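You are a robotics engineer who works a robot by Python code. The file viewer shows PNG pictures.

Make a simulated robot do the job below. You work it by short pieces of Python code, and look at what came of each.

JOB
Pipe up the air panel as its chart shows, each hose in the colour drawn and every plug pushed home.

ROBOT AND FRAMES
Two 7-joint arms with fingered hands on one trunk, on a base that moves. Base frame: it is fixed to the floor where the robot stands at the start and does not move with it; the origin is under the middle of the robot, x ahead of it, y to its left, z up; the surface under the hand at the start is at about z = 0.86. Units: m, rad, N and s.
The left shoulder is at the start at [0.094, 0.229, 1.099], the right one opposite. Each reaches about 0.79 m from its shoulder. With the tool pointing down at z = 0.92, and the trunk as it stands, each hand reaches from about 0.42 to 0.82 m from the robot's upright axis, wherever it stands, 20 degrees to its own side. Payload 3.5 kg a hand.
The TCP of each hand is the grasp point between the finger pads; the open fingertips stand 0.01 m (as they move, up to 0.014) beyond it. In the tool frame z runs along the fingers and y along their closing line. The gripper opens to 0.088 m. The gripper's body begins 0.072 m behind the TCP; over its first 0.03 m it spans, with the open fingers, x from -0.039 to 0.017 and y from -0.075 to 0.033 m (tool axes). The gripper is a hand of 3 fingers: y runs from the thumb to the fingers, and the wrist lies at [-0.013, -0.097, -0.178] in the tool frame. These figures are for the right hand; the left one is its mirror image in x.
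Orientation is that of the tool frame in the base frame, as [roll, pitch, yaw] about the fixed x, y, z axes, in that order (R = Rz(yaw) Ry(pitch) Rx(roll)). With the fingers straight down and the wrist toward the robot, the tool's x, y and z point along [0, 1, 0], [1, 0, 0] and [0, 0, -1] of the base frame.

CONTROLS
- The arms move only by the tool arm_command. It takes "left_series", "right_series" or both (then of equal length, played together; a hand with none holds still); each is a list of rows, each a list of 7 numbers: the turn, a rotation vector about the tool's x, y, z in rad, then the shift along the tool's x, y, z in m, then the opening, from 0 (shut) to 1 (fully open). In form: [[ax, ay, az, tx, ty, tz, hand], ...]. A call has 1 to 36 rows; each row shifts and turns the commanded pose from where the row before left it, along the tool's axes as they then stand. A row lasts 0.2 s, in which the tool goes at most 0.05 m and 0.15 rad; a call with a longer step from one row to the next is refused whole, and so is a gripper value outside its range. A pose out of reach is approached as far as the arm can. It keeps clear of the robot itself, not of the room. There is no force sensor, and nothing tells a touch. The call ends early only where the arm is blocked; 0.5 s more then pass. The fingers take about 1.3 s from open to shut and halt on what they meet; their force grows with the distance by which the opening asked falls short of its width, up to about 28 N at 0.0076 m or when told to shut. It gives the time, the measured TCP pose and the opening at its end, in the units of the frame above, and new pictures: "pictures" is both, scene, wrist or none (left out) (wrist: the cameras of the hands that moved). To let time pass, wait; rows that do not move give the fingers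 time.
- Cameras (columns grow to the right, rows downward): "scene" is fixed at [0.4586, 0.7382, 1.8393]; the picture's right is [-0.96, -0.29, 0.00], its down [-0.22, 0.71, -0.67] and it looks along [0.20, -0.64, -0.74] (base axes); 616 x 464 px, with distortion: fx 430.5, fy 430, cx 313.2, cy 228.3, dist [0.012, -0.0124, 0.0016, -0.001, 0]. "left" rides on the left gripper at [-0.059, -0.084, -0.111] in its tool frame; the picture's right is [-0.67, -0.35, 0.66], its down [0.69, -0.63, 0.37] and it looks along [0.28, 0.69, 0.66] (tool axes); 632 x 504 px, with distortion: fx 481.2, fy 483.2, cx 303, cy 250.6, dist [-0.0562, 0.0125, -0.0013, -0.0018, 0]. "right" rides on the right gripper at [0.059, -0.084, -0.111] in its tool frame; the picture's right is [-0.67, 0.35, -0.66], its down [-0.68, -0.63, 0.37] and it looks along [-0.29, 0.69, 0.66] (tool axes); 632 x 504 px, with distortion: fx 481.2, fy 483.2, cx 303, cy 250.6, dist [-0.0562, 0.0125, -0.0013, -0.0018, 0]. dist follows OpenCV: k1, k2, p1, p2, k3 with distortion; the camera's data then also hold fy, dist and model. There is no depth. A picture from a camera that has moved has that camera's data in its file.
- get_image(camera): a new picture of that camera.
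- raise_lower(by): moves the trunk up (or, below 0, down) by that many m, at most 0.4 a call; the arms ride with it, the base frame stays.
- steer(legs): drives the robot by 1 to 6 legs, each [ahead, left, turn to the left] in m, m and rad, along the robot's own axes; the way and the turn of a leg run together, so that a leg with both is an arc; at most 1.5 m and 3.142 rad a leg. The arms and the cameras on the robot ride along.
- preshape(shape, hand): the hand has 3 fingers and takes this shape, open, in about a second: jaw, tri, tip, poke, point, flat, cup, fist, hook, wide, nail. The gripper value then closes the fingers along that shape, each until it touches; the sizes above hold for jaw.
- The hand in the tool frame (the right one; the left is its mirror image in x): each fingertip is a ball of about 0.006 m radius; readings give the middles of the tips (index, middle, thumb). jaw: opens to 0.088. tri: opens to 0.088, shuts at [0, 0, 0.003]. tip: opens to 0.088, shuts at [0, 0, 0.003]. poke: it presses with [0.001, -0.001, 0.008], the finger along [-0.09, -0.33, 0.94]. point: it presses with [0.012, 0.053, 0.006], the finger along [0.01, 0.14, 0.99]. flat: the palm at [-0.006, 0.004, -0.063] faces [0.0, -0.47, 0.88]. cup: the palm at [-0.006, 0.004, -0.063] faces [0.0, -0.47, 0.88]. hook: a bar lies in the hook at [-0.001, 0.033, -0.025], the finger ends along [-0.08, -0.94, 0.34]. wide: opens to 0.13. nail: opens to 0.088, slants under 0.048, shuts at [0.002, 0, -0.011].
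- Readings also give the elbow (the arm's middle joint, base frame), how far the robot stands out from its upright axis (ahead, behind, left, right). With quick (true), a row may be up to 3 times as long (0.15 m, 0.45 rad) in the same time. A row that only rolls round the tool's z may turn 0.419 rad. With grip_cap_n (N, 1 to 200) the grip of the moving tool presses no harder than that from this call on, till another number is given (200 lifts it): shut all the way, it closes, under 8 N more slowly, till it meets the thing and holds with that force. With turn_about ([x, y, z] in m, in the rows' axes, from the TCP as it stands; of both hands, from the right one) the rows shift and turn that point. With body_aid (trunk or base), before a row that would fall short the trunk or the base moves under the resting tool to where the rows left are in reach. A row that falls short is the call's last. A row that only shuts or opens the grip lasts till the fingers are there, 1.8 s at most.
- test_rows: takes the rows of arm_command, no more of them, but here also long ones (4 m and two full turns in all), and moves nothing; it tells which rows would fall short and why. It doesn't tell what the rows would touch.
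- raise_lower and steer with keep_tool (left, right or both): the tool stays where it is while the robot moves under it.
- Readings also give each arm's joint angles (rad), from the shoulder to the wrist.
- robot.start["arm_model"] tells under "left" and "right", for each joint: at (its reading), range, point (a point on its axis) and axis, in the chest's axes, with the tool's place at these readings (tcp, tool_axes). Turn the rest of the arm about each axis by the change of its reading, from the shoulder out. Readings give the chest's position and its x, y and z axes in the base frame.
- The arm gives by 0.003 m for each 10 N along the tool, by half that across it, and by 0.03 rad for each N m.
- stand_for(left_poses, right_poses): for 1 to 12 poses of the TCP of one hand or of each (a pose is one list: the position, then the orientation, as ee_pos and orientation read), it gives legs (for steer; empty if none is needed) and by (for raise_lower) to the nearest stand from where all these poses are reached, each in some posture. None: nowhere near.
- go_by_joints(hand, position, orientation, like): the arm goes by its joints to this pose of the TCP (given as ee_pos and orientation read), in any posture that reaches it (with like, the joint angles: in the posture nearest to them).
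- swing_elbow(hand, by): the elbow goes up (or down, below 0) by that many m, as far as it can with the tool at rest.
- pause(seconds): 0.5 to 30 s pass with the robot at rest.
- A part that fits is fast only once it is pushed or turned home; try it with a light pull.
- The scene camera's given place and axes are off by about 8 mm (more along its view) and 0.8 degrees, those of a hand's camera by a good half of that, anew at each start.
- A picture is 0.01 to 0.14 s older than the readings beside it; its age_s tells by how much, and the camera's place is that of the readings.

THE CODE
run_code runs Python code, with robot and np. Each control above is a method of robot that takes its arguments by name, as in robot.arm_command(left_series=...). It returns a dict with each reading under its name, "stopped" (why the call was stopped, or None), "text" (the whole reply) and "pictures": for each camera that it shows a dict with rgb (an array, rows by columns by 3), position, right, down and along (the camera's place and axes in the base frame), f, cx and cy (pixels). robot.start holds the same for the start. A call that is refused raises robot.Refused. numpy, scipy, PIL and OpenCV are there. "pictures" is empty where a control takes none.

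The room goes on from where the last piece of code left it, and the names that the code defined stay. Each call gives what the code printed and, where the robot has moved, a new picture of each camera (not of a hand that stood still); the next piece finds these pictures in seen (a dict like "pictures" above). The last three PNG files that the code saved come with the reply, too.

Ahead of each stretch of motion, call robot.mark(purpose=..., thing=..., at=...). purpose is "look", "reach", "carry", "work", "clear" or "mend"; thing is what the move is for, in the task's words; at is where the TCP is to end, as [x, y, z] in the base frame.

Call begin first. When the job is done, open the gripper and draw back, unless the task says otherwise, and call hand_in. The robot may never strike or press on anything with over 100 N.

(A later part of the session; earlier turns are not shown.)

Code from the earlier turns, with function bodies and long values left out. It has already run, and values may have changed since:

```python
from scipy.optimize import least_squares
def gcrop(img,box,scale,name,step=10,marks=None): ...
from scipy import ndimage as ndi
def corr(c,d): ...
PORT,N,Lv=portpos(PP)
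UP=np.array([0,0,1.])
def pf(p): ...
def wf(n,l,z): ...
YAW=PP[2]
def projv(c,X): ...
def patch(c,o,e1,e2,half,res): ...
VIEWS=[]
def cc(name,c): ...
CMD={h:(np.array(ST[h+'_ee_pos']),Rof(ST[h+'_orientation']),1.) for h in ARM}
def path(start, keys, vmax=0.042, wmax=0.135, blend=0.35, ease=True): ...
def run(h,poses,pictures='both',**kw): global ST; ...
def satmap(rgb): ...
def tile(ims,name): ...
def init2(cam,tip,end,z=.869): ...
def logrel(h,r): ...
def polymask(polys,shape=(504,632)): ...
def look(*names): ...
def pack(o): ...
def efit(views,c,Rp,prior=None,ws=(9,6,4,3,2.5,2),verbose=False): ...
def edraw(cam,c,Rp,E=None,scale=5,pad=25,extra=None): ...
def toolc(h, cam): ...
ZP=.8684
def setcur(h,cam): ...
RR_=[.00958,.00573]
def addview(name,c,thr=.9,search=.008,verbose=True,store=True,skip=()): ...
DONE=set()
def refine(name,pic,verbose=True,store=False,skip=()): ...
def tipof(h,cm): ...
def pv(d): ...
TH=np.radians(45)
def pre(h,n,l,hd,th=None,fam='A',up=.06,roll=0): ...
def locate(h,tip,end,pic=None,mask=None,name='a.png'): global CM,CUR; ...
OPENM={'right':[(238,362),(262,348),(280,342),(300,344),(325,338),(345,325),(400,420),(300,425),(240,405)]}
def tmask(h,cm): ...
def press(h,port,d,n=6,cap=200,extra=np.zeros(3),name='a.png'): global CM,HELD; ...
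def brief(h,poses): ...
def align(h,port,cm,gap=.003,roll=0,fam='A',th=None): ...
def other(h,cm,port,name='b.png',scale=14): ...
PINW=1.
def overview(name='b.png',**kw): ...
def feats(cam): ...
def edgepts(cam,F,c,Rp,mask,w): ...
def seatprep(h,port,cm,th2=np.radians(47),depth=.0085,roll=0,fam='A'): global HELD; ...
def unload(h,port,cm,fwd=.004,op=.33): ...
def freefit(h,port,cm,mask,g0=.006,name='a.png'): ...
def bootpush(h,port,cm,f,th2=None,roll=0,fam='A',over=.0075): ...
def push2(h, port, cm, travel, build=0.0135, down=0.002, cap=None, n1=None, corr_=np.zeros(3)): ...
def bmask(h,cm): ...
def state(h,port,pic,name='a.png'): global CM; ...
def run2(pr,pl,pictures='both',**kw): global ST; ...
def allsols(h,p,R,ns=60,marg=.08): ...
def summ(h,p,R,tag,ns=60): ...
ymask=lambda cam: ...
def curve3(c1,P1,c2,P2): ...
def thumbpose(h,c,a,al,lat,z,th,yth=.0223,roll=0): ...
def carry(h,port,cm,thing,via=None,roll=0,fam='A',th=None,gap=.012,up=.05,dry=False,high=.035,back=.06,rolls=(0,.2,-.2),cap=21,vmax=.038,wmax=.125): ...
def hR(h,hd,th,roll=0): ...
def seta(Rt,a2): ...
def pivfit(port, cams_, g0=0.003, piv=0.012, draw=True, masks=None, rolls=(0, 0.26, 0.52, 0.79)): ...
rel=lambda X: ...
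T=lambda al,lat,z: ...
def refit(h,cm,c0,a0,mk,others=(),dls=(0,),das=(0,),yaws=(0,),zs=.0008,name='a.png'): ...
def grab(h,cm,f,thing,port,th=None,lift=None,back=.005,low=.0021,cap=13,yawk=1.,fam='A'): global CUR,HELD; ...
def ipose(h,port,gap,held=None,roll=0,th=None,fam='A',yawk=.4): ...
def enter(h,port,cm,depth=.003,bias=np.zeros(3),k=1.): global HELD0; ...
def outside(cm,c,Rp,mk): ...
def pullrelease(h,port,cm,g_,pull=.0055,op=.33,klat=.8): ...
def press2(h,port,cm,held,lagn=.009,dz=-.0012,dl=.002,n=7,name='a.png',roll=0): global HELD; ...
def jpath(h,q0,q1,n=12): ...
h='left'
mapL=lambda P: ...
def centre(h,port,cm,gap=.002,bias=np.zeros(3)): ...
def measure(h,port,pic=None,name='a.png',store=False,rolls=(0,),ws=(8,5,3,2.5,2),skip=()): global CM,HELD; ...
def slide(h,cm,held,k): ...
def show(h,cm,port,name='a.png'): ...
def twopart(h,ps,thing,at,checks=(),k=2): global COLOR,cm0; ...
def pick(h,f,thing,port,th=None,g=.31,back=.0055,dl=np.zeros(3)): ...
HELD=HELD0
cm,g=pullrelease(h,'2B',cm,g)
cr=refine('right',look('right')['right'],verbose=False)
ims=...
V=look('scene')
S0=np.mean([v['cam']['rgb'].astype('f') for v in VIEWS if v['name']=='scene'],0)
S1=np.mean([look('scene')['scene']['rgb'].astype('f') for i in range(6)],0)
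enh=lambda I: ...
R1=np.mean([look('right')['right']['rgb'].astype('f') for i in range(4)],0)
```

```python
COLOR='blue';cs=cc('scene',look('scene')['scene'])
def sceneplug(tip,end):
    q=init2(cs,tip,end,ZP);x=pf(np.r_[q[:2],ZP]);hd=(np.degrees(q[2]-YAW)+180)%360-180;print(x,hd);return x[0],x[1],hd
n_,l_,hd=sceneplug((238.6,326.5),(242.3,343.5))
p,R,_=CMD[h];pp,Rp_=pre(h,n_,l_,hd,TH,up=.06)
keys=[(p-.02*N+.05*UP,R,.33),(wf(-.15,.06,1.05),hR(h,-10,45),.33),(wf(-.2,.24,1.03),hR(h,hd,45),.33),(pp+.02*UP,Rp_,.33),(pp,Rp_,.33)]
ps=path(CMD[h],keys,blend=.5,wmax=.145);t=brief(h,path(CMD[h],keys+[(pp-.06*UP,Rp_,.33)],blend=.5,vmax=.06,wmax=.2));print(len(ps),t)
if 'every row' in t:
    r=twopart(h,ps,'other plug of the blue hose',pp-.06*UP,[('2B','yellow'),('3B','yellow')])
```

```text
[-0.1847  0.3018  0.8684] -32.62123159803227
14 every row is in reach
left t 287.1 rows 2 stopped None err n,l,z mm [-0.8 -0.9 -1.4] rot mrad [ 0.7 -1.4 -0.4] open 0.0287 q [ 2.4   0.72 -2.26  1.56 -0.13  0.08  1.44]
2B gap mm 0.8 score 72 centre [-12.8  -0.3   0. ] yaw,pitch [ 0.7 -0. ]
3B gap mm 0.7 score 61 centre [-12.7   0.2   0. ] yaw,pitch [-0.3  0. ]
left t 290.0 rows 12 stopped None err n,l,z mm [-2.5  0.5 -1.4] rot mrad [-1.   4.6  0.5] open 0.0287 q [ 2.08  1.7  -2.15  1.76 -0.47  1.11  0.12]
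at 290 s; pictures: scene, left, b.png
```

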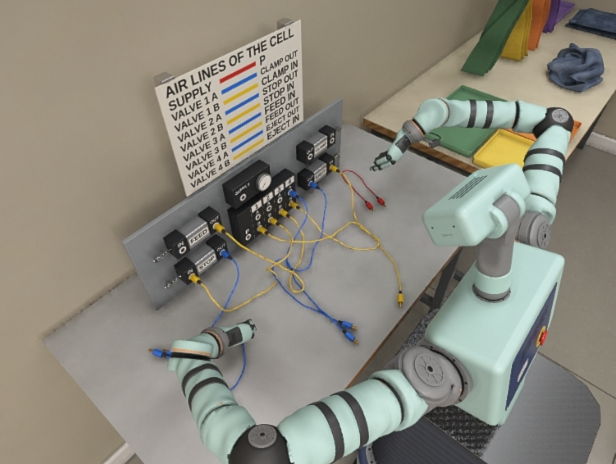

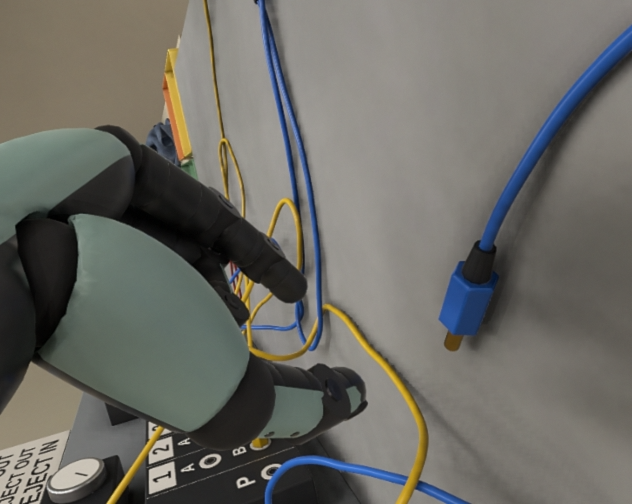

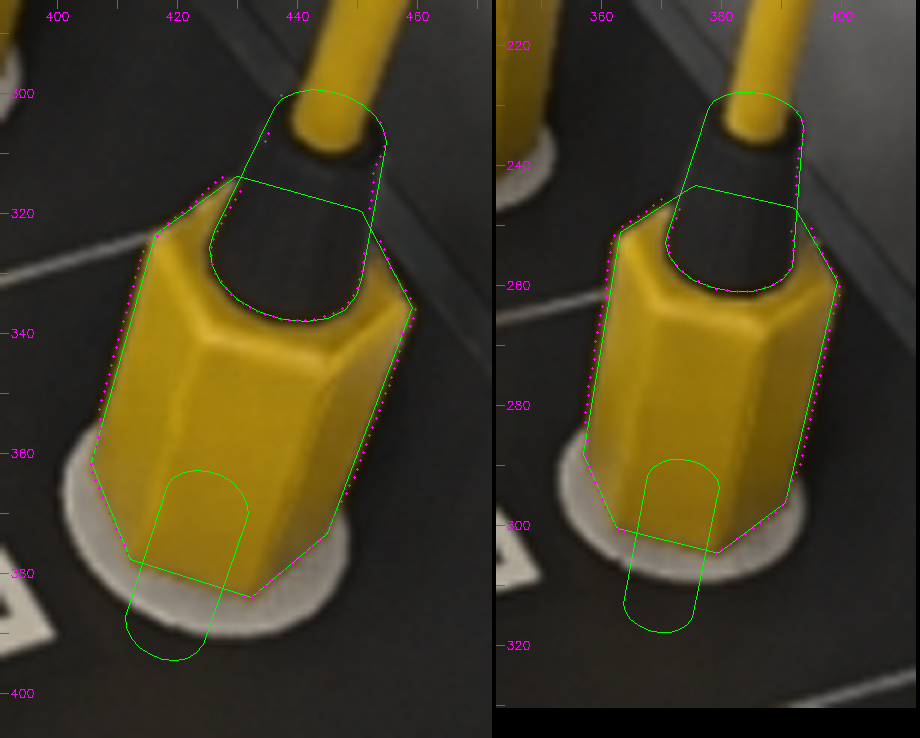

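```python
cm,f=locate(h,(452,345),(487,247),r['pictures'][h],name='c.png')
if f[2]['n']>150 and abs(f[0][2]-ZP)<.002:
    ah=f[1][:,0].copy();ah[2]=0;cm,fb=pick(h,f,'other plug of the blue hose','2A',back=.006,dl=.008*ah)
```

```text
left ['P', '1A'] pose corr [-0.6  0.  -0.1  0.1 -1.3  1.1] res px 0.04
plug n,l,z [-0.1844  0.3022  0.8673] heading -32.2 pitch -0.2 edges 203 rms 0.23
left t 291.3 rows 4 stopped None err n,l,z mm [ 0.7 -1.2  2. ] rot mrad [ 1.8 -3.4 -3.4] open 0.0272 q [ 1.9   1.62 -2.13  1.72 -0.35  1.01 -0.02]
[[0.0002, 0.019, 0.0029], [0.0065, -0.003, -0.0404], [0.0008, -0.0203, 0.0033]] [0.7824, 0.2902, 0.869]
edges [128] rms [0.41]
plug vs tips: ahead 5.9 left 0.3 up 0.8 yaw 0.3 plug z 0.8672893619273975
left t 294.2 rows 9 stopped None err n,l,z mm [ 0.5 -2.3 -0.7] rot mrad [ 1.8 -5.4 -3.4] open 0.0088 q [ 1.97  1.63 -2.12  1.73 -0.4   1.04  0.08]
[[0.0002, 0.0115, 0.0048], [0.0067, -0.0016, -0.0492], [-0.0003, -0.0109, 0.0022]]
left ['P', '1A', '2A', '3A'] pose corr [ 0.  -0.  -0.  -0.6  0.1 -0.3] res px 0.06
in tool c [4.7 0.4 7.6] a [0.715 0.04  0.698] tilt 44.2 | vs tips: ahead 6.3 up 0.3 lat 0.1 score 56 edges 101 pin edges 0 pin px out/miss/in (0, 0, 0)
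pinch y mm 0.1
at 294 s; pictures: scene, left, c.png, b.png, a.png
```

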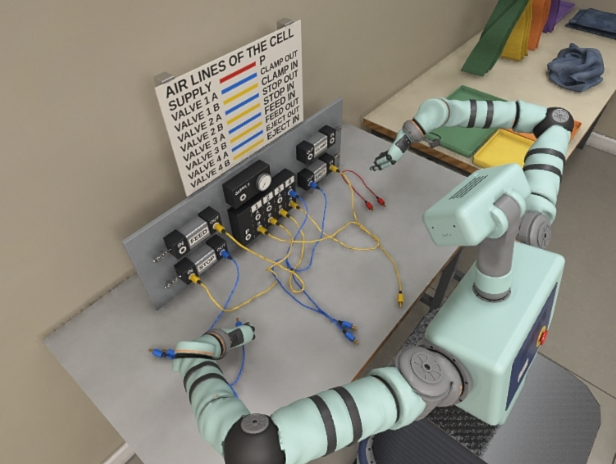

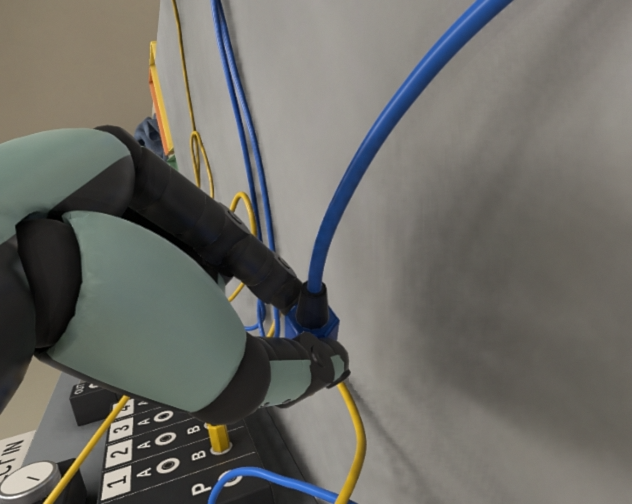

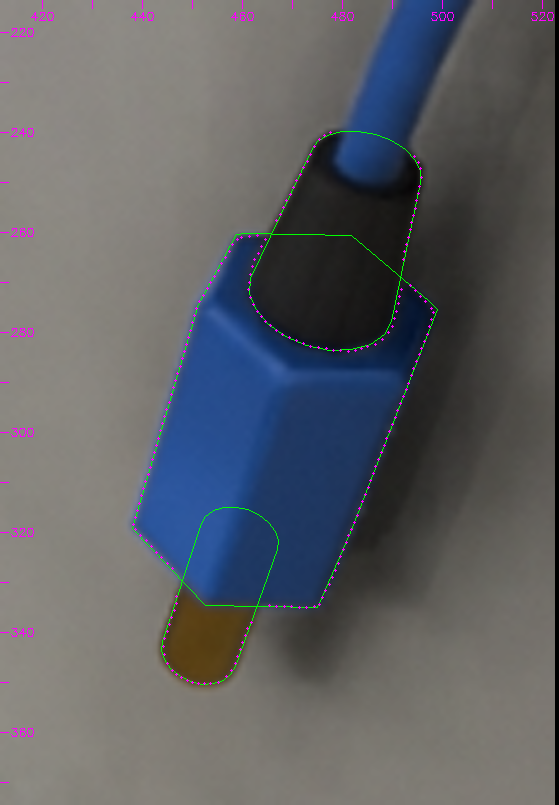

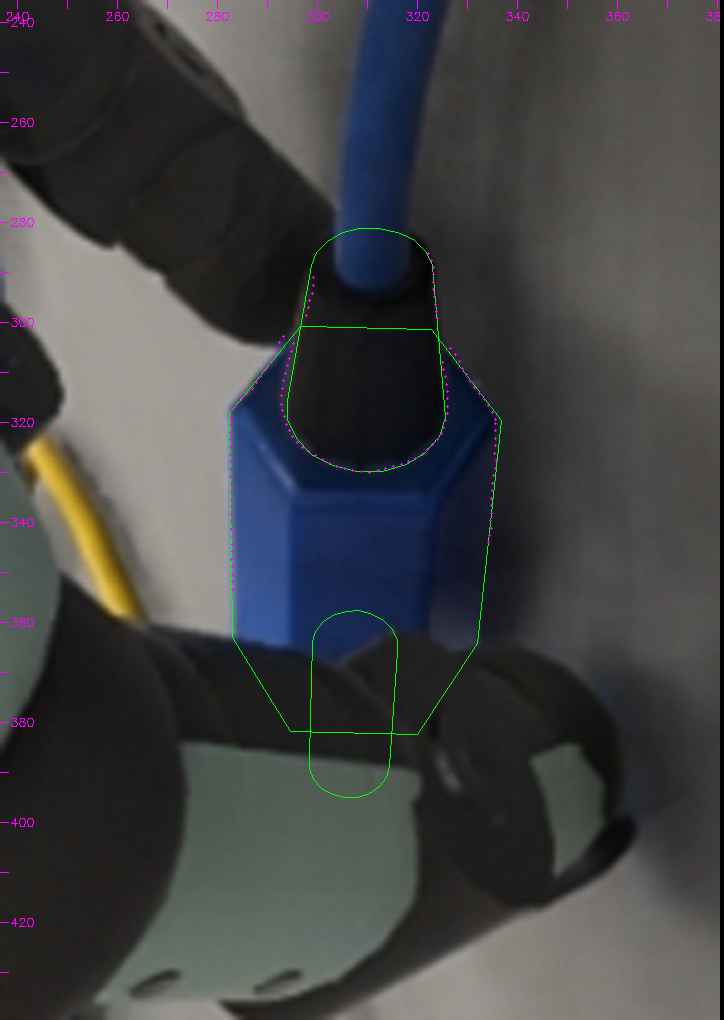

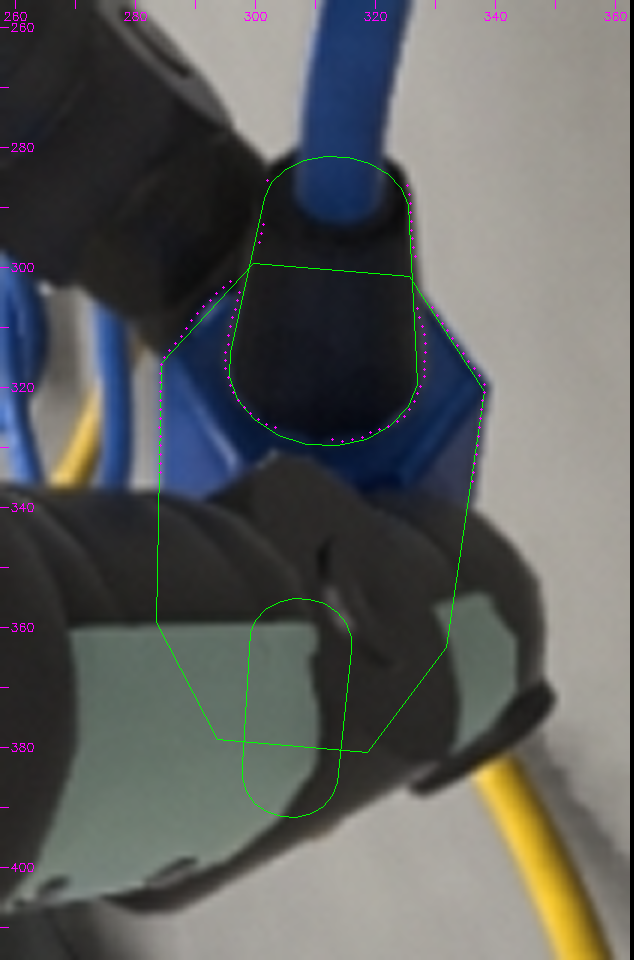

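```python
HELD=(np.array([.0040,-.0009,.0064]),seta(HELD[1],[.712,0,.70]))
via=[(wf(-.205,.24,.94),hR(h,-52,45),0),(wf(-.225,.10,.985),hR(h,-58,45),0),(wf(-.15,-.035,1.0),hR(h,-25,45),0)]
c2=carry(h,'2A',cm,'other plug of the blue hose to valve 2 A',via=via,back=.035,high=.012,vmax=.032,wmax=.12)
if c2 is not None: cm=c2;other(h,cm,'2A')
```

```text
19 every row is in reach
left t 299.3 rows 19 stopped None err n,l,z mm [-0.3 -0.3  0.4] rot mrad [0.4 4.1 4.3] open 0.0087 q [ 2.39  0.7  -2.27  1.57  0.15 -0.01  1.19]
[[-0.0004, 0.0113, 0.0031], [0.0067, -0.0016, -0.0492], [-0.002, -0.01, 0.0019]]
left ['2A', '3A', 'CI'] pose corr [-0.7 -0.3  0.9  0.4  0.3  1.4] res px 0.09
in tool c [ 4.1 -0.3  7.4] a [ 0.78  -0.083  0.621] tilt 38.4 | vs tips: ahead 7.3 up -0.5 lat -1.0 score 68 edges 123 pin edges 16 pin px out/miss/in (0, 22, 86)
pinch y mm 0.2
pin tip from port n,l,z mm [-11.02   0.15   2.46] axis yaw,pitch deg [4.5 6.3]
px per mm n,l,z [array([-0.04,  0.82]), array([ 0.41, -0.53]), array([0.92, 0.26])]
at 300 s; pictures: scene, left, a.png, b.png
```

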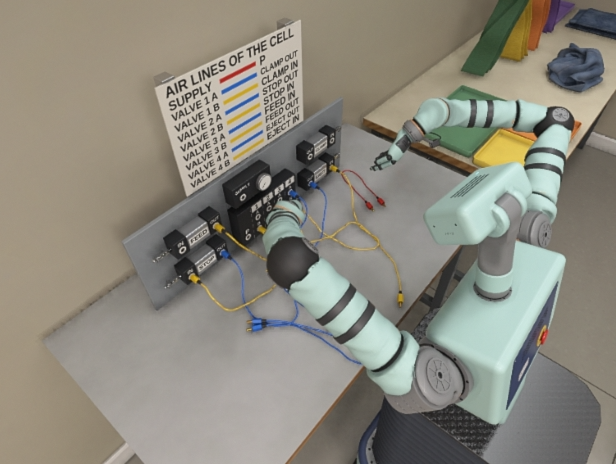

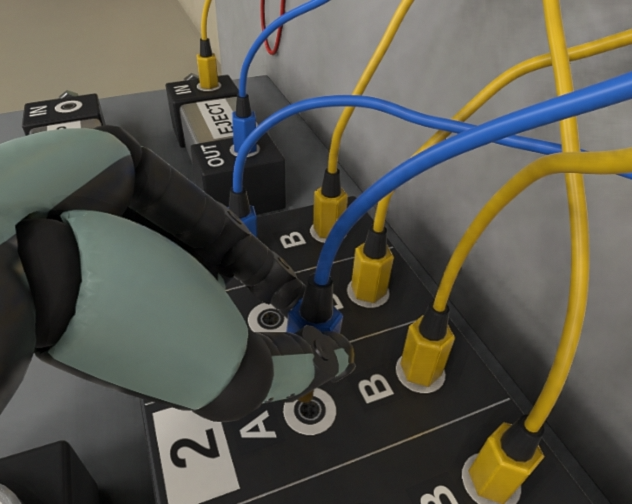

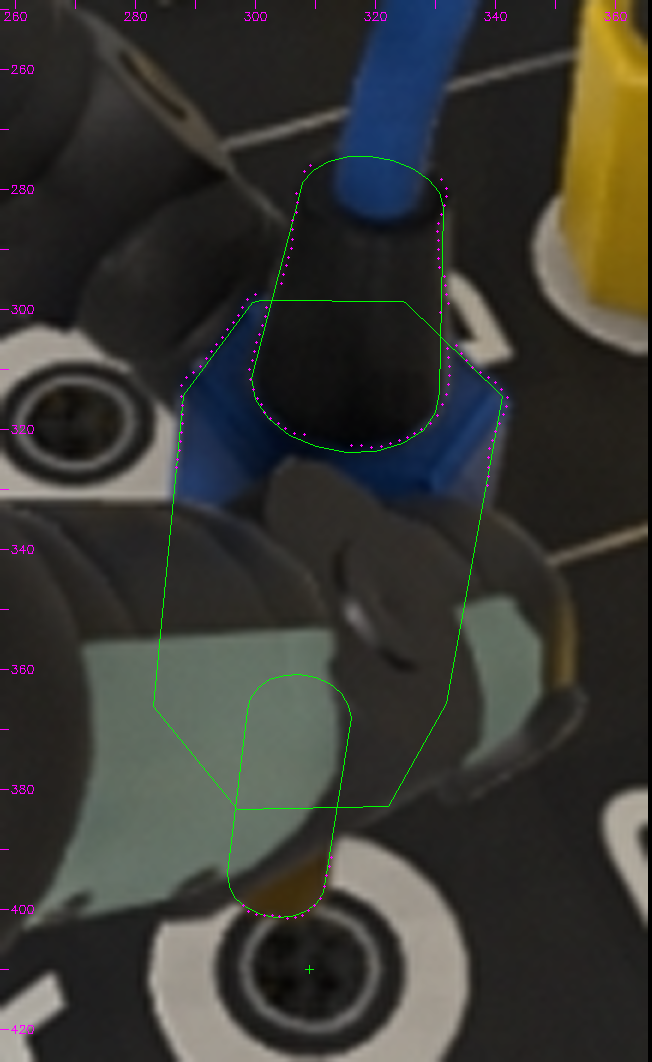

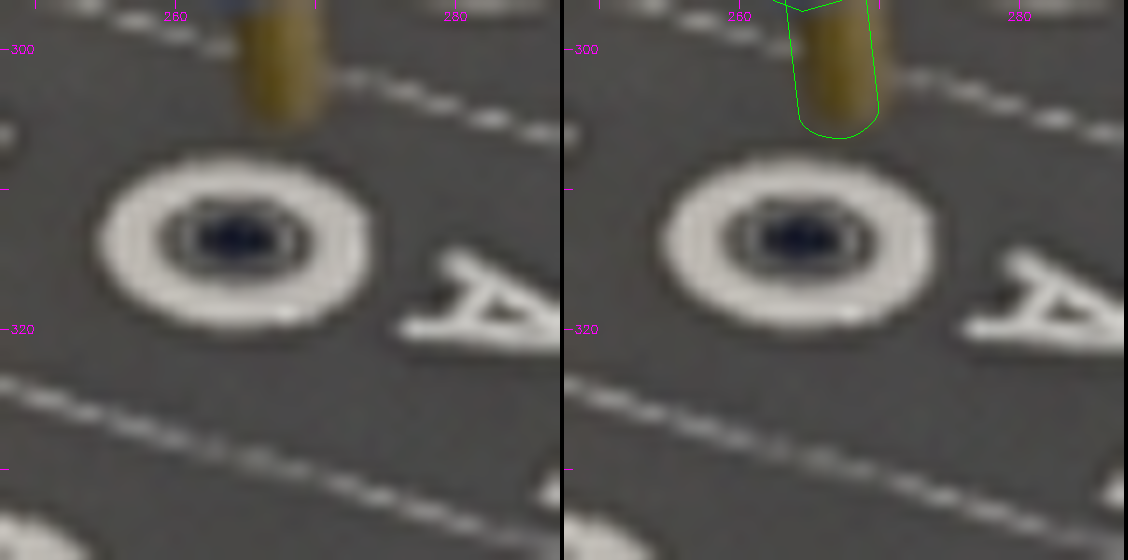

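```python
YFIX=-.0003;HELD=slide(h,cm,HELD,-.0008)
cm=align(h,'2A',cm,gap=.0035);other(h,cm,'2A');
```

```text
left t 300.7 rows 3 stopped None err n,l,z mm [-0.4  1.5  0.8] rot mrad [-6.7 -2.4 -4.4] open 0.0078 q [ 2.38  0.66 -2.3   1.43  0.12  0.24  1.17]
left ['2A', '3A', 'CI'] pose corr [ 0.  -1.7  0.4  0.3  0.4 -0.8] res px 0.18
in tool c [ 4.3 -1.3  6. ] a [ 0.815 -0.029  0.579] tilt 35.3 | vs tips: ahead 5.5 up 0.2 lat -2.0 score 73 edges 120 pin edges 6 pin px out/miss/in (0, 4, 0)
slid along the ray mm 1.6
pin tip from port n,l,z mm [-2.4 -1.1  2.1] axis yaw,pitch deg [-0.3  3. ]
px per mm n,l,z [array([-0.04,  0.82]), array([ 0.41, -0.53]), array([0.92, 0.26])]
at 301 s; pictures: scene, left, a.png, b.png
```

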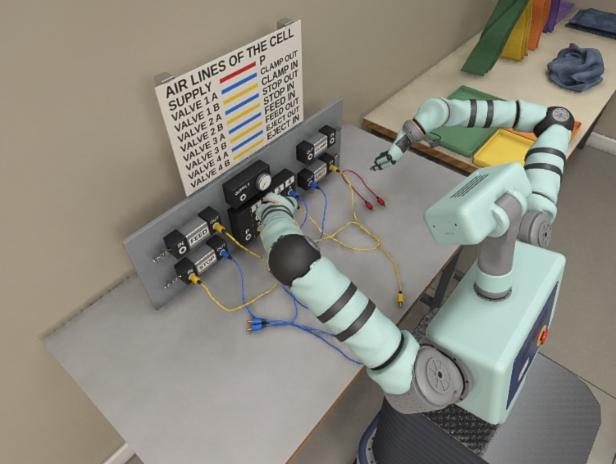

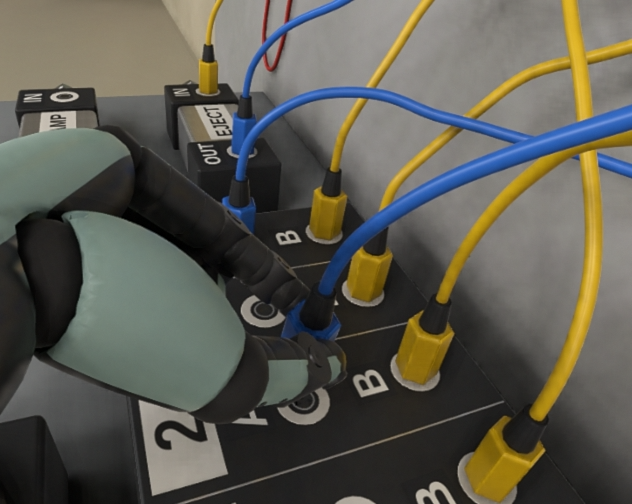

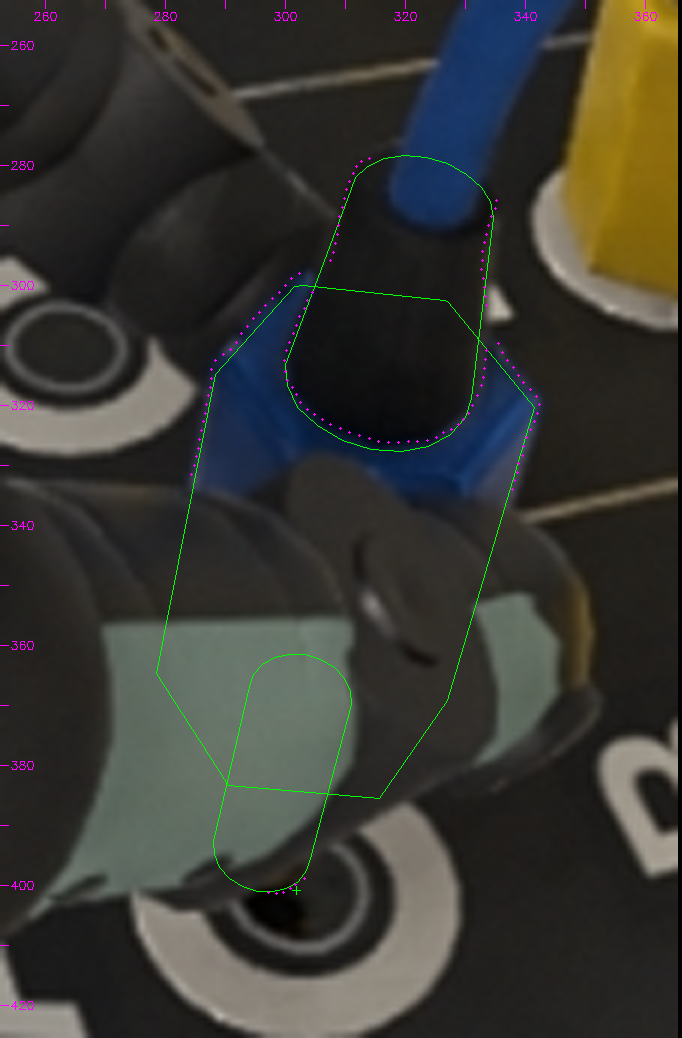

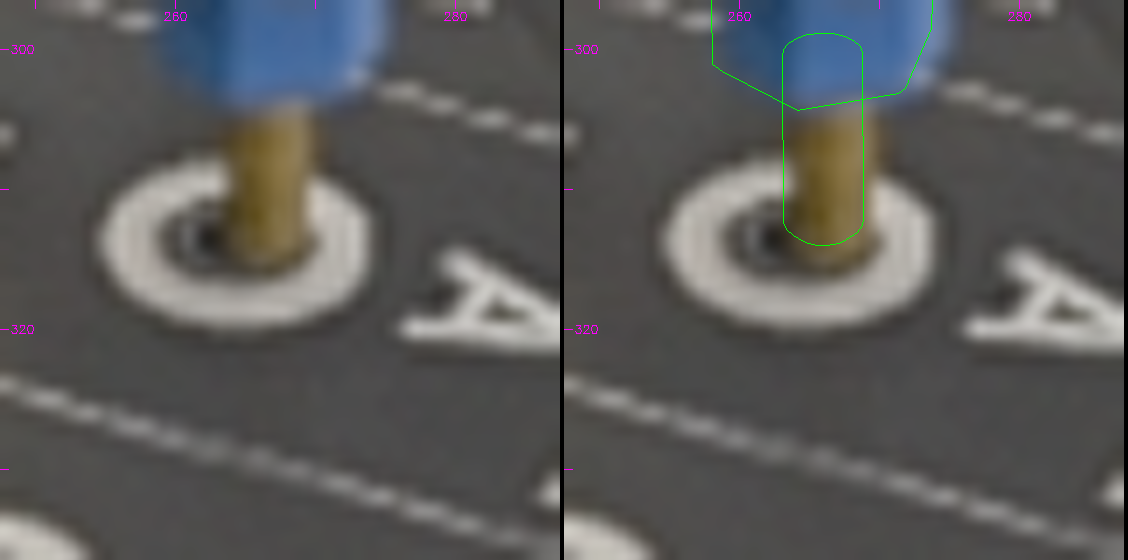

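```python
setcur(h,cm);p1,R1=ipose(h,'2A',.0025);p1=p1-.0006*UP
r=run(h,[(p1,R1,0)],pictures='wrist',grip_cap_n=200);logrel(h,r);print(r[h+'_fingertips'])
cm,_=measure(h,'2A',r['pictures'][h]);other(h,cm,'2A');
```

```text
left t 302.5 rows 1 stopped None err n,l,z mm [-1.3  0.9  0.4] rot mrad [1.7 2.8 1.6] open 0.0079 q [ 2.4   0.63 -2.34  1.4   0.13  0.3   1.21]
[[0.0001, 0.0099, 0.0031], [0.0067, -0.0016, -0.0492], [0.0012, -0.0106, 0.0027]]
left ['2A', '3A', 'CI'] pose corr [-0.7 -0.8  0.9  0.1  0.4  0.5] res px 0.08
in tool c [ 5.1 -0.4  6.2] a [0.827 0.059 0.558] tilt 33.9 | vs tips: ahead 5.5 up -0.2 lat -0.0 score 73 edges 119 pin edges 0 pin px out/miss/in (0, 0, 0)
slid along the ray mm 0.8
pin tip from port n,l,z mm [-3.24 -2.5   0.98] axis yaw,pitch deg [-4.   1.6]
px per mm n,l,z [array([-0.04,  0.82]), array([ 0.41, -0.53]), array([0.92, 0.26])]
at 303 s; pictures: scene, left, a.png, b.png
```

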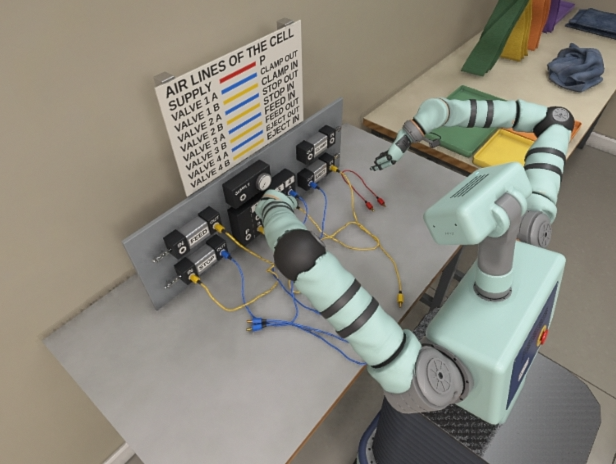

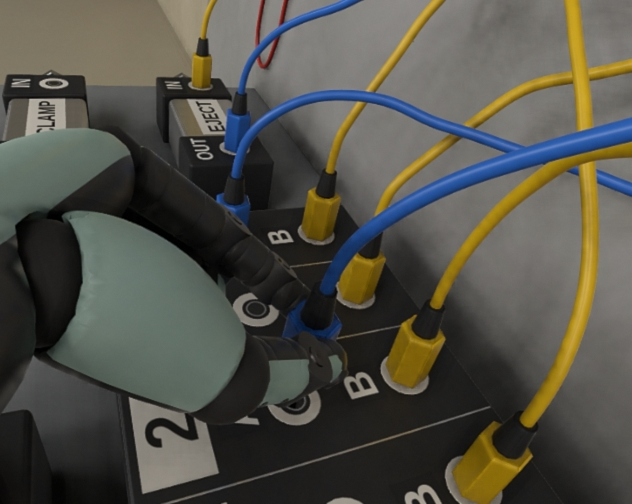

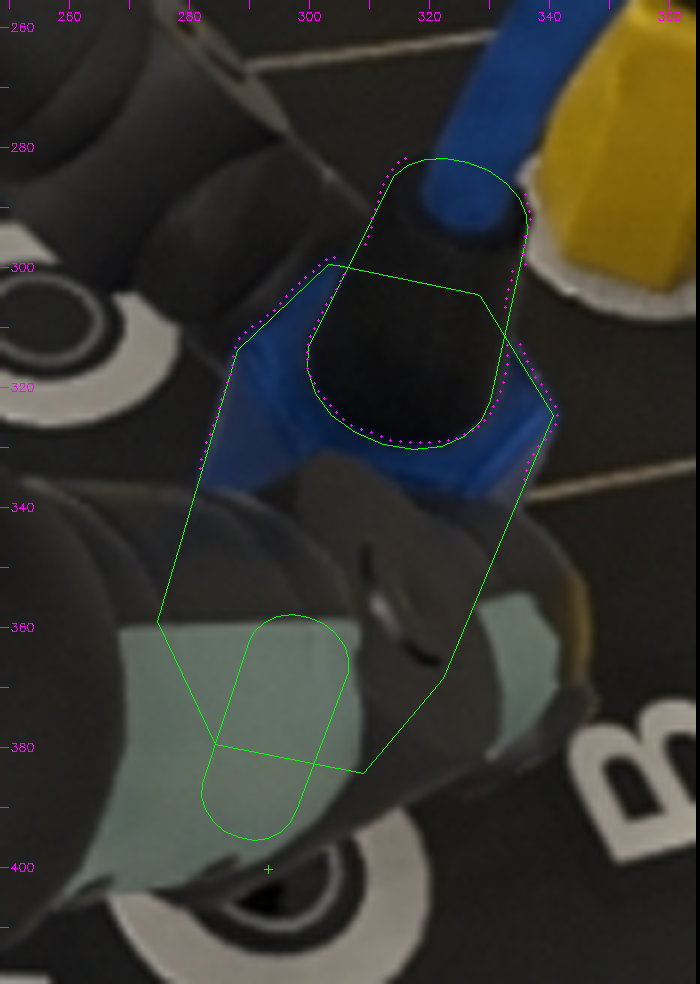

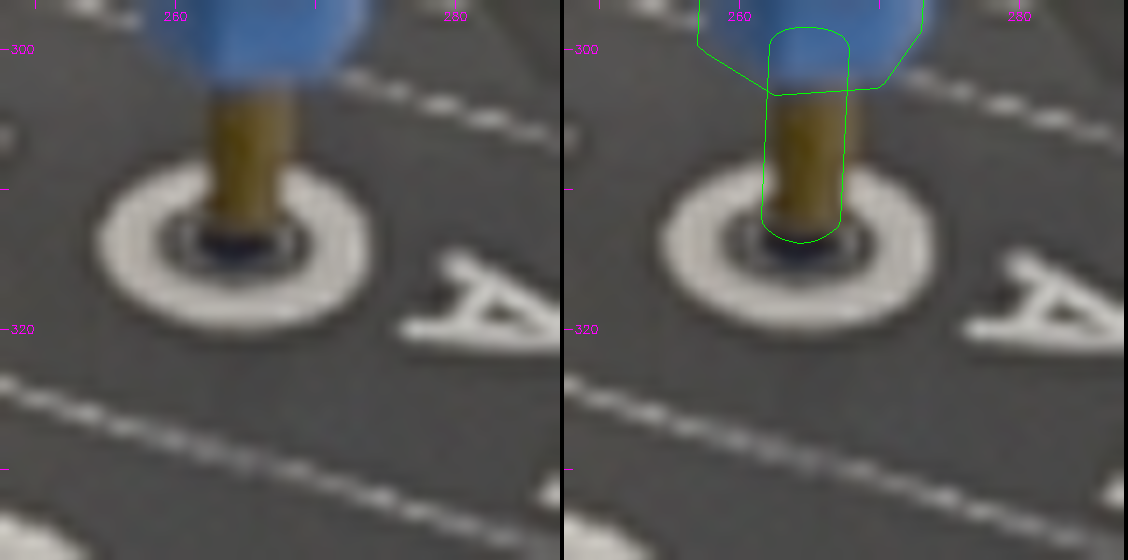

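```python
def dual(h,port,cm,wo=1.5,name='a.png',ys=.0012,y0=None):
    global HELD,PINW
    o='left' if h=='right' else 'right';co=refine(o,look(o)[o],verbose=False);p,R=toolc(h,cm);mk=tmask(h,cm);y0=YFIX if y0 is None else y0
    def pr(c,a):
        ct=R.T@(c-p);at=R.T@a;return [((ct-at*((ct-[0,0,.003])@at))[1]-y0)/ys]
    PINW=2.;f=efit([(cm,mk,1),(co,None,wo)],p+R@HELD[0],R@HELD[1],prior=pr,ws=(3,2.5,2,2),verbose=True);PINW=1.
    HELD=(R.T@(f[0]-p),R.T@f[1]);print('tip',pv(tipof(h,cm)-PORT[port]),'yaw,pitch',np.round(np.degrees([f[1][:,0]@Lv,f[1][2,0]]),1),'c',HELD[0]*1e3)
    tile([edraw(cm,f[0],f[1],f[2][0],5,25,projv(cm,PORT[port][None])),edraw(co,f[0],f[1],f[2][1],10,14,projv(co,PORT[port][None]))],name)
dual(h,'2A',cm)
```

```text
edges [118, 52] rms [0.38, 0.33]
tip [-4.3 -1.9  1.7] yaw,pitch [-4.   2.1] c [ 4.9173 -0.4723  5.8042]
at 303 s; pictures: a.png
```

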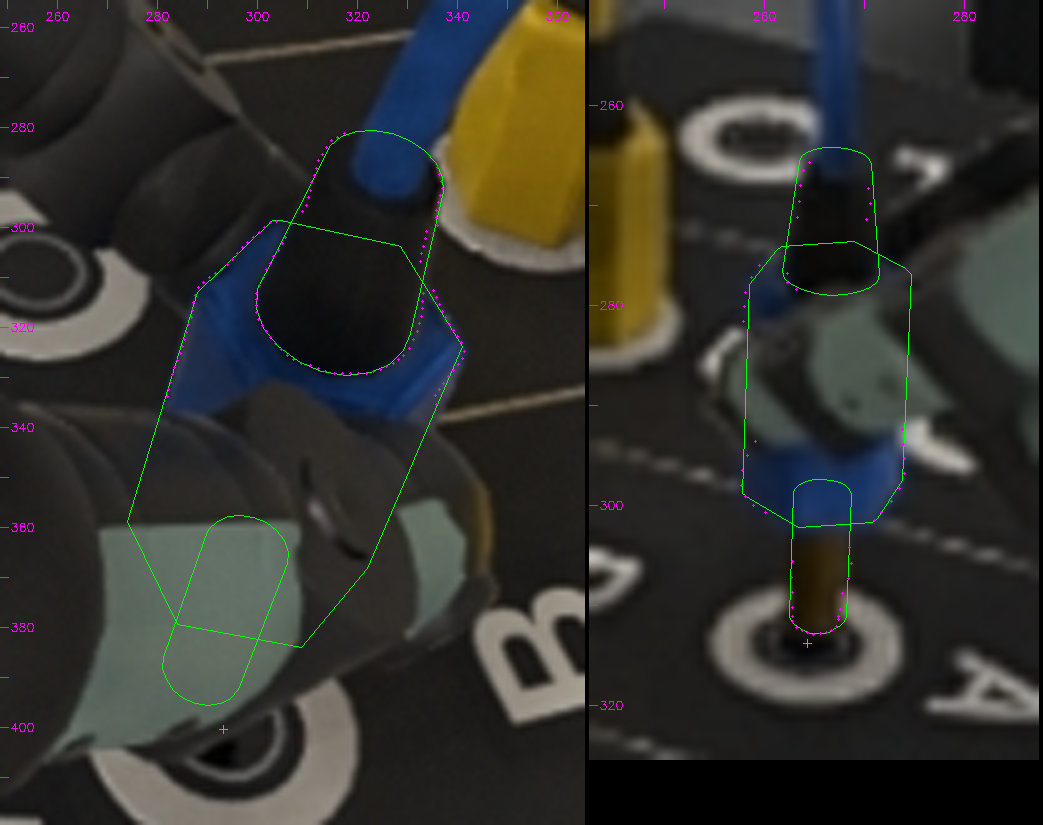

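```python
cm=enter(h,'2A',cm,depth=.0045,bias=.0002*Lv-.0002*UP);HELD=HELD0;dual(h,'2A',cm,name='b.png')
```

```text
left t 304.6 rows 4 stopped None err n,l,z mm [-0.2  0.8  1.9] rot mrad [-2.5 -1.2  2.3] open 0.0088 q [ 2.38  0.62 -2.34  1.35  0.12  0.34  1.19]
[ 0.6 11.2  3.3 -0.6 -9.4  2.5]
left ['3A', 'CI'] pose corr [-0.  -1.2  0.5  0.6  1.   0.2] res px 0.02
in tool c [4.5 0.1 6.1] a [0.847 0.036 0.531] tilt 32.1 | vs tips: ahead 5.5 up -0.3 lat -0.8 score 73 edges 113 pin edges 0 pin px out/miss/in (0, 0, 0)
slid along the ray mm -0.4
pin tip from port n,l,z mm [ 3.59 -0.1   0.46] axis yaw,pitch deg [-2.8  3.4]
lag [ 0.4  0.5 -0.4]
edges [114, 56] rms [0.36, 0.89]
tip [3.1 0.1 0.4] yaw,pitch [-2.9  3. ] c [ 3.943  -0.3231  5.4111]
at 305 s; pictures: scene, left, a.png, b.png
```

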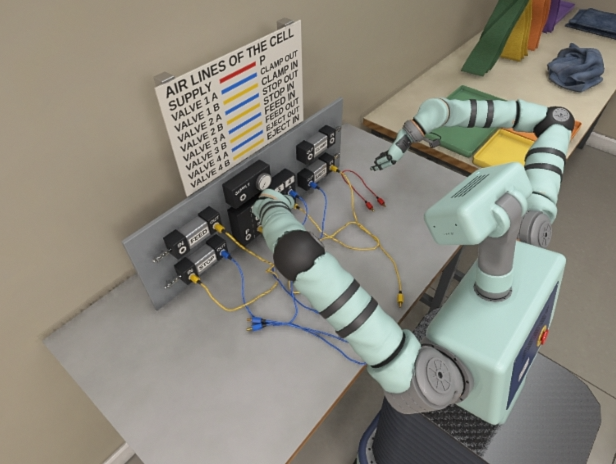

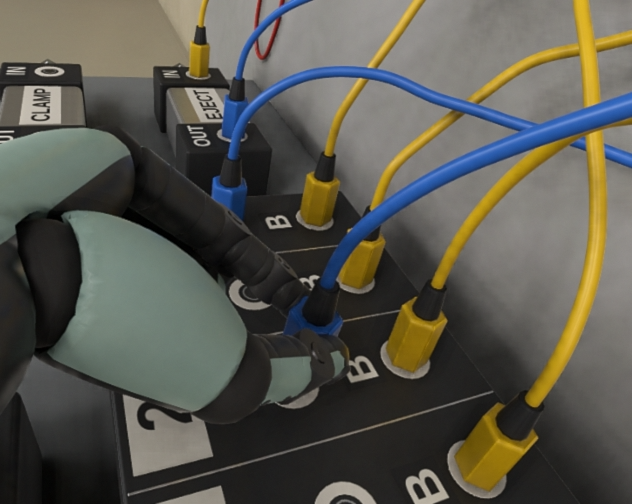

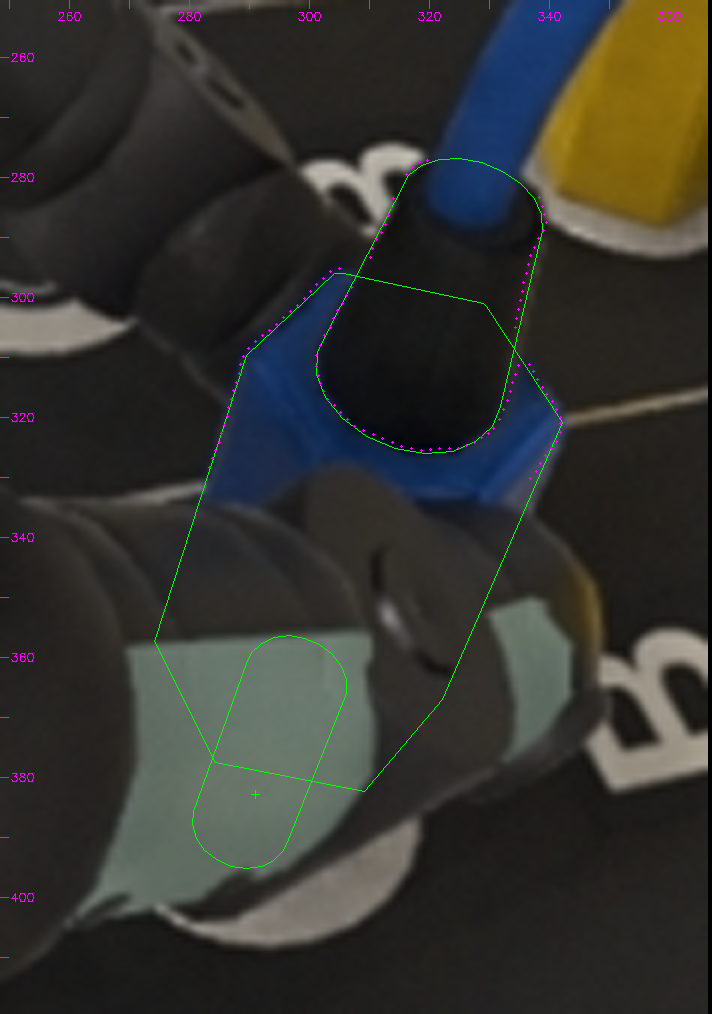

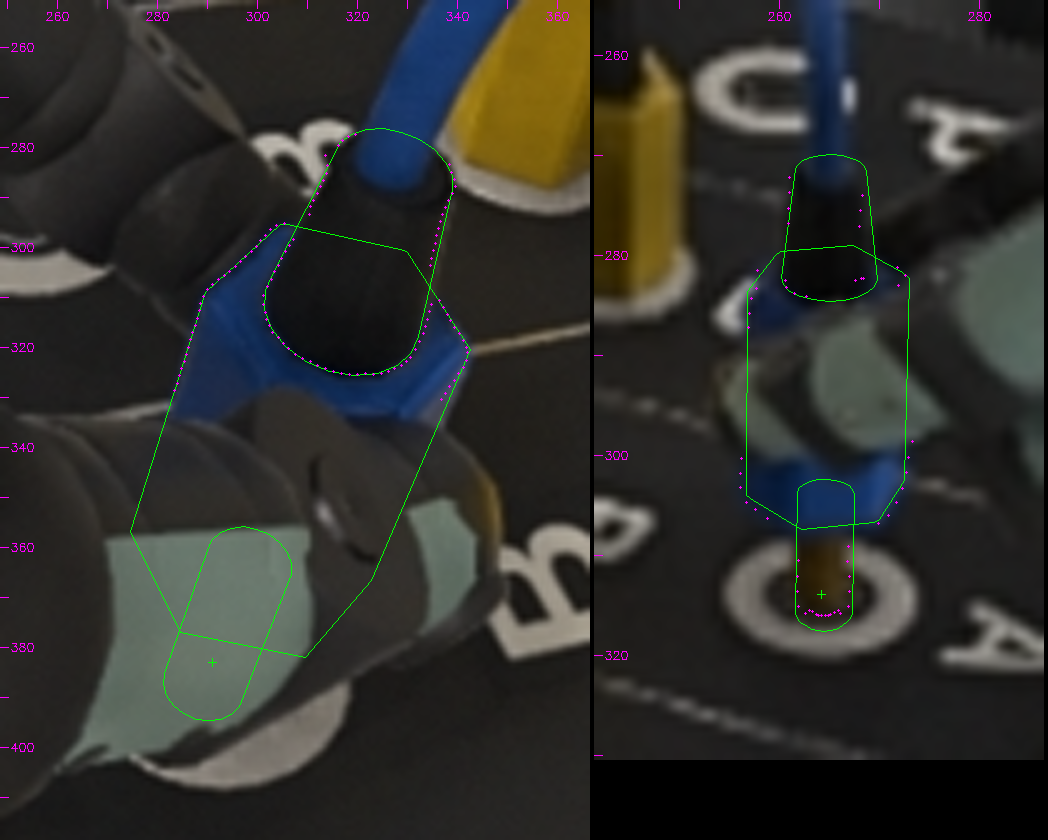

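```python
HELD=slide(h,cm,HELD,.0005);cm=seatprep(h,'2A',cm,th2=np.radians(44),depth=.008)
```

```text
left t 306.1 rows 5 stopped None err n,l,z mm [ 0.6  2.7 -0.3] rot mrad [ 2.2 -3.9 -2.9] open 0.0067 q [ 2.36  0.66 -2.28  1.46  0.14  0.09  1.18]
[-0.9 11.5  3.7 -1.  -8.6  1.7]
left ['1A', 'CI'] pose corr [-0.6 -0.7  0.5  0.7 -0.6  0.1] res px 0.01
in tool c [ 2.8 -0.6  5.8] a [0.739 0.028 0.673] tilt 42.3 | vs tips: ahead 4.8 up 0.2 lat -2.0 score 62 edges 111 pin edges 0 pin px out/miss/in (0, 0, 0)
slid along the ray mm 0.8
pin tip from port n,l,z mm [8.25 0.17 0.28] axis yaw,pitch deg [-1.3  1.5]
lag [-0.7 -0.8  0.2]
at 306 s; pictures: scene, left, a.png
```

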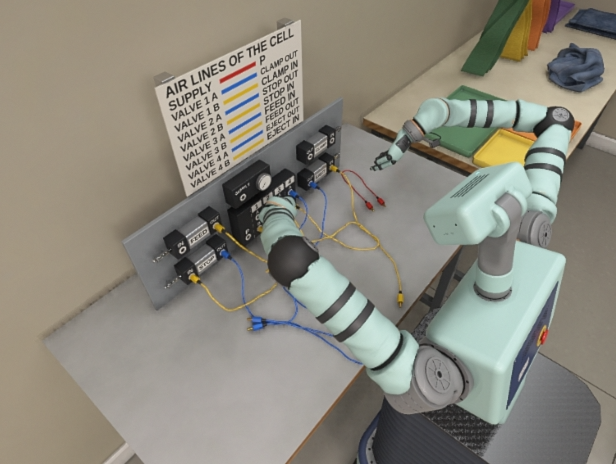

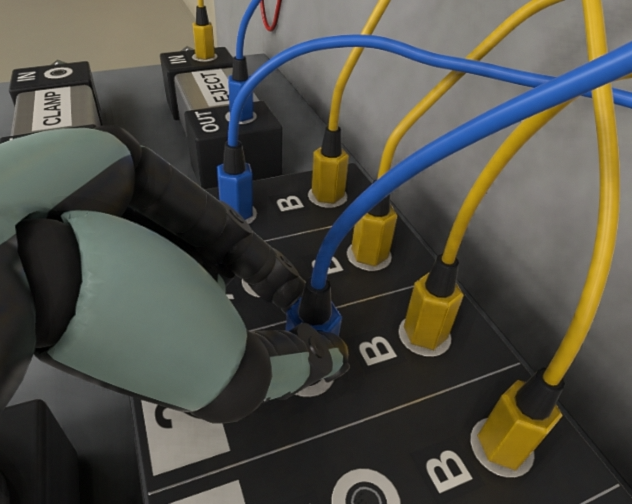

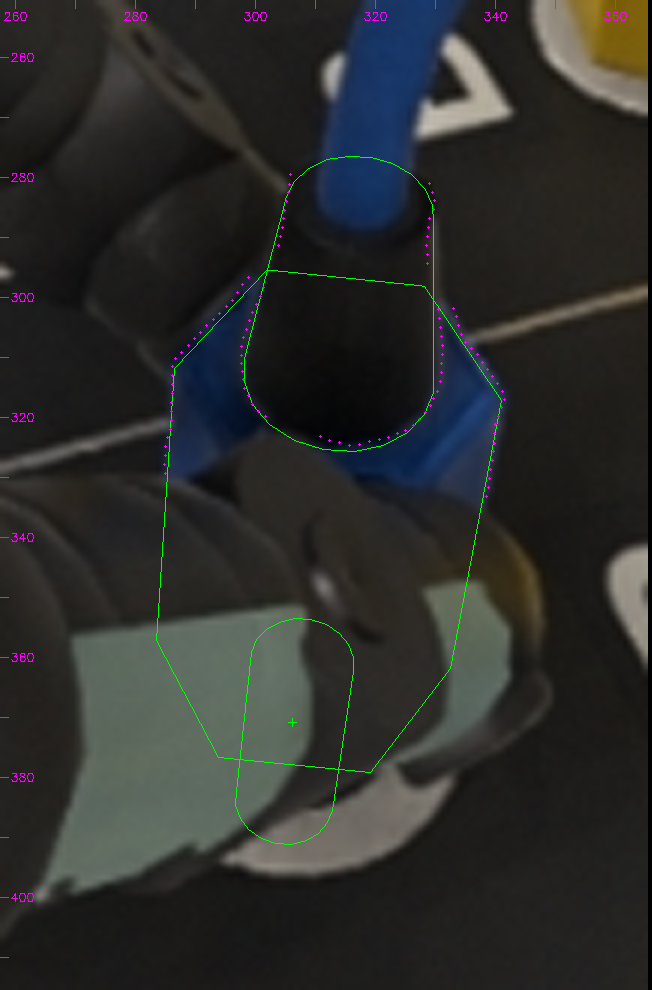

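```python
def findring(c,p,res=.0002):
    H,W=c['rgb'].shape[:2];uv0=projv(c,p)
    if not(-10<uv0[0]<W+10 and -10<uv0[1]<H+10): return None
    d=p-c['position'];dist=np.linalg.norm(d);ca=d@N/dist
    if ca<.35 or dist>.33: return None
    im,uv=patch(c,p,-Lv,-UP,.018,res);f=im.astype('f');g0=f.mean(2);sat=satmap(im)
    ins=((uv[...,0]>1)&(uv[...,1]>1)&(uv[...,0]<W-2)&(uv[...,1]<H-2)).astype('f')
    an=np.linspace(0,2*np.pi,72,endpoint=False);dirs=np.c_[np.cos(an),np.sin(an)];smp=lambda I,Q:ndi.map_coordinates(I,[Q[...,1],Q[...,0]],order=1,mode='nearest')
    c0=np.ones(2)*(g0.shape[0]-1)/2;white=(sat<.2)*g0*ins;best=None
    for dx in np.arange(-.004,.0041,.0005):
        for dy in np.arange(-.004,.0041,.0005):
            cen=c0+np.array([dx,dy])/res;hi=smp(white,cen+dirs*.0088/res);lo=smp(g0,cen+dirs*.0108/res);s=((hi>85)&(lo<.55*hi)).sum()
            if best is None or s>best[0]: best=(s,cen)
    if best[0]<24: return None
    cen=best[1]
    for it in range(2):
        hi=smp(white,cen+dirs*.0087/res);lo=smp(g0,cen+dirs*.011/res);ok=(hi>85)&(lo<.55*hi)&(smp(ins,cen+dirs*.011/res)>.9)
        if ok.sum()<24: return None
        rad=RR_[0]+np.arange(-.0012,.00121,.0001);pr=smp(g0,cen+dirs[:,None]*rad[None,:,None]/res);gr=np.clip(-np.gradient(pr,axis=1),0,None);gr=np.clip(gr-.5*gr.max(1,keepdims=True),0,None)
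        re=(gr*rad).sum(1)/(gr.sum(1)+1e-9);pts=(cen*res+dirs*re[:,None])[ok]
        so=least_squares(lambda x:(np.linalg.norm(pts-x,axis=1)-RR_[0])*1e3,cen*res,loss='cauchy',f_scale=.12,x_scale=1e-3);cen=so.x/res
    if (np.abs(so.fun)<.25).sum()<22: return None
    dd=(cen-c0)*res;return projv(c,p-Lv*dd[0]-UP*dd[1])
def refine(name,pic,verbose=True,store=False,skip=()):
    ob=dict(addview(name,pic,store=store,verbose=False,skip=skip));c=cc(name,pic);sg=[.2]*len(ob)
    if len(ob)<5:
        for k in DONE:
            u=findring(c,PORT[k])
            if u is not None: ob[k]=u;sg.append(.45)
    if not ob:
        if verbose: print(name,'no ports')
        return c
    X=np.array([PORT[k] for k in ob]);U=np.array(list(ob.values()));sg=np.array(sg)[:,None]
    s=least_squares(lambda d:np.r_[((projv(corr(c,d),X)-U)/sg).ravel(),d[:3]/.001,d[3:]/.0025],np.zeros(6),x_scale=.001,loss='soft_l1',f_scale=2)
    if verbose: print(name,list(ob),'pose corr',np.round(s.x*1e3,1),'res px',np.round(np.abs(s.fun[:-6].reshape(-1,2)*sg).max(1),2))
    return corr(c,s.x)
cm=refine(h,look(h)[h]);print(pv(tipof(h,cm)-PORT['2A']))
cm,g=press2(h,'2A',cm,HELD,lagn=.0105,dl=.0014,dz=-.0008,n=5)
```

```text
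left ['1A', 'CI', '3B', '2B', 'EO', '1B', '4B'] pose corr [-0.6 -0.8  0.4  0.7 -0.3  0.1] res px [0.06 0.06 0.11 0.13 0.14 0.21 0.22]
[8.2 0.2 0.3]
to go 5.9 lat [ 0.  -0.8  0.4]
left t 307.4 rows 5 stopped None err n,l,z mm [-7.6 -1.5  0.9] rot mrad [-8.4  2.4  5.8] open 0.0066 q [ 2.33  0.64 -2.27  1.38  0.12  0.14  1.15]
[-1.1 10.8  3.3 -3.5 -8.3  1.6]
left ['1A', 'CO', 'CI', '3B', '2B', 'EO', '4A', '1B', '4B'] pose corr [-0.4 -0.8  1.6  1.1  1.4 -0.7] res px [0.06 0.13 0.05 0.06 0.14 0.2  0.17 0.04 0.1 ]
lag [ 7.5  1.9 -1.7] tips from face [-13.9  -0.7   1. ]
gap mm 1.0 score 61 [-13.   -0.    0.1]
2A gap mm 1.0 score 61 centre [-13.   -0.    0.1] yaw,pitch [ 0.1 -0.1]
at 307 s; pictures: scene, left, a.png
```

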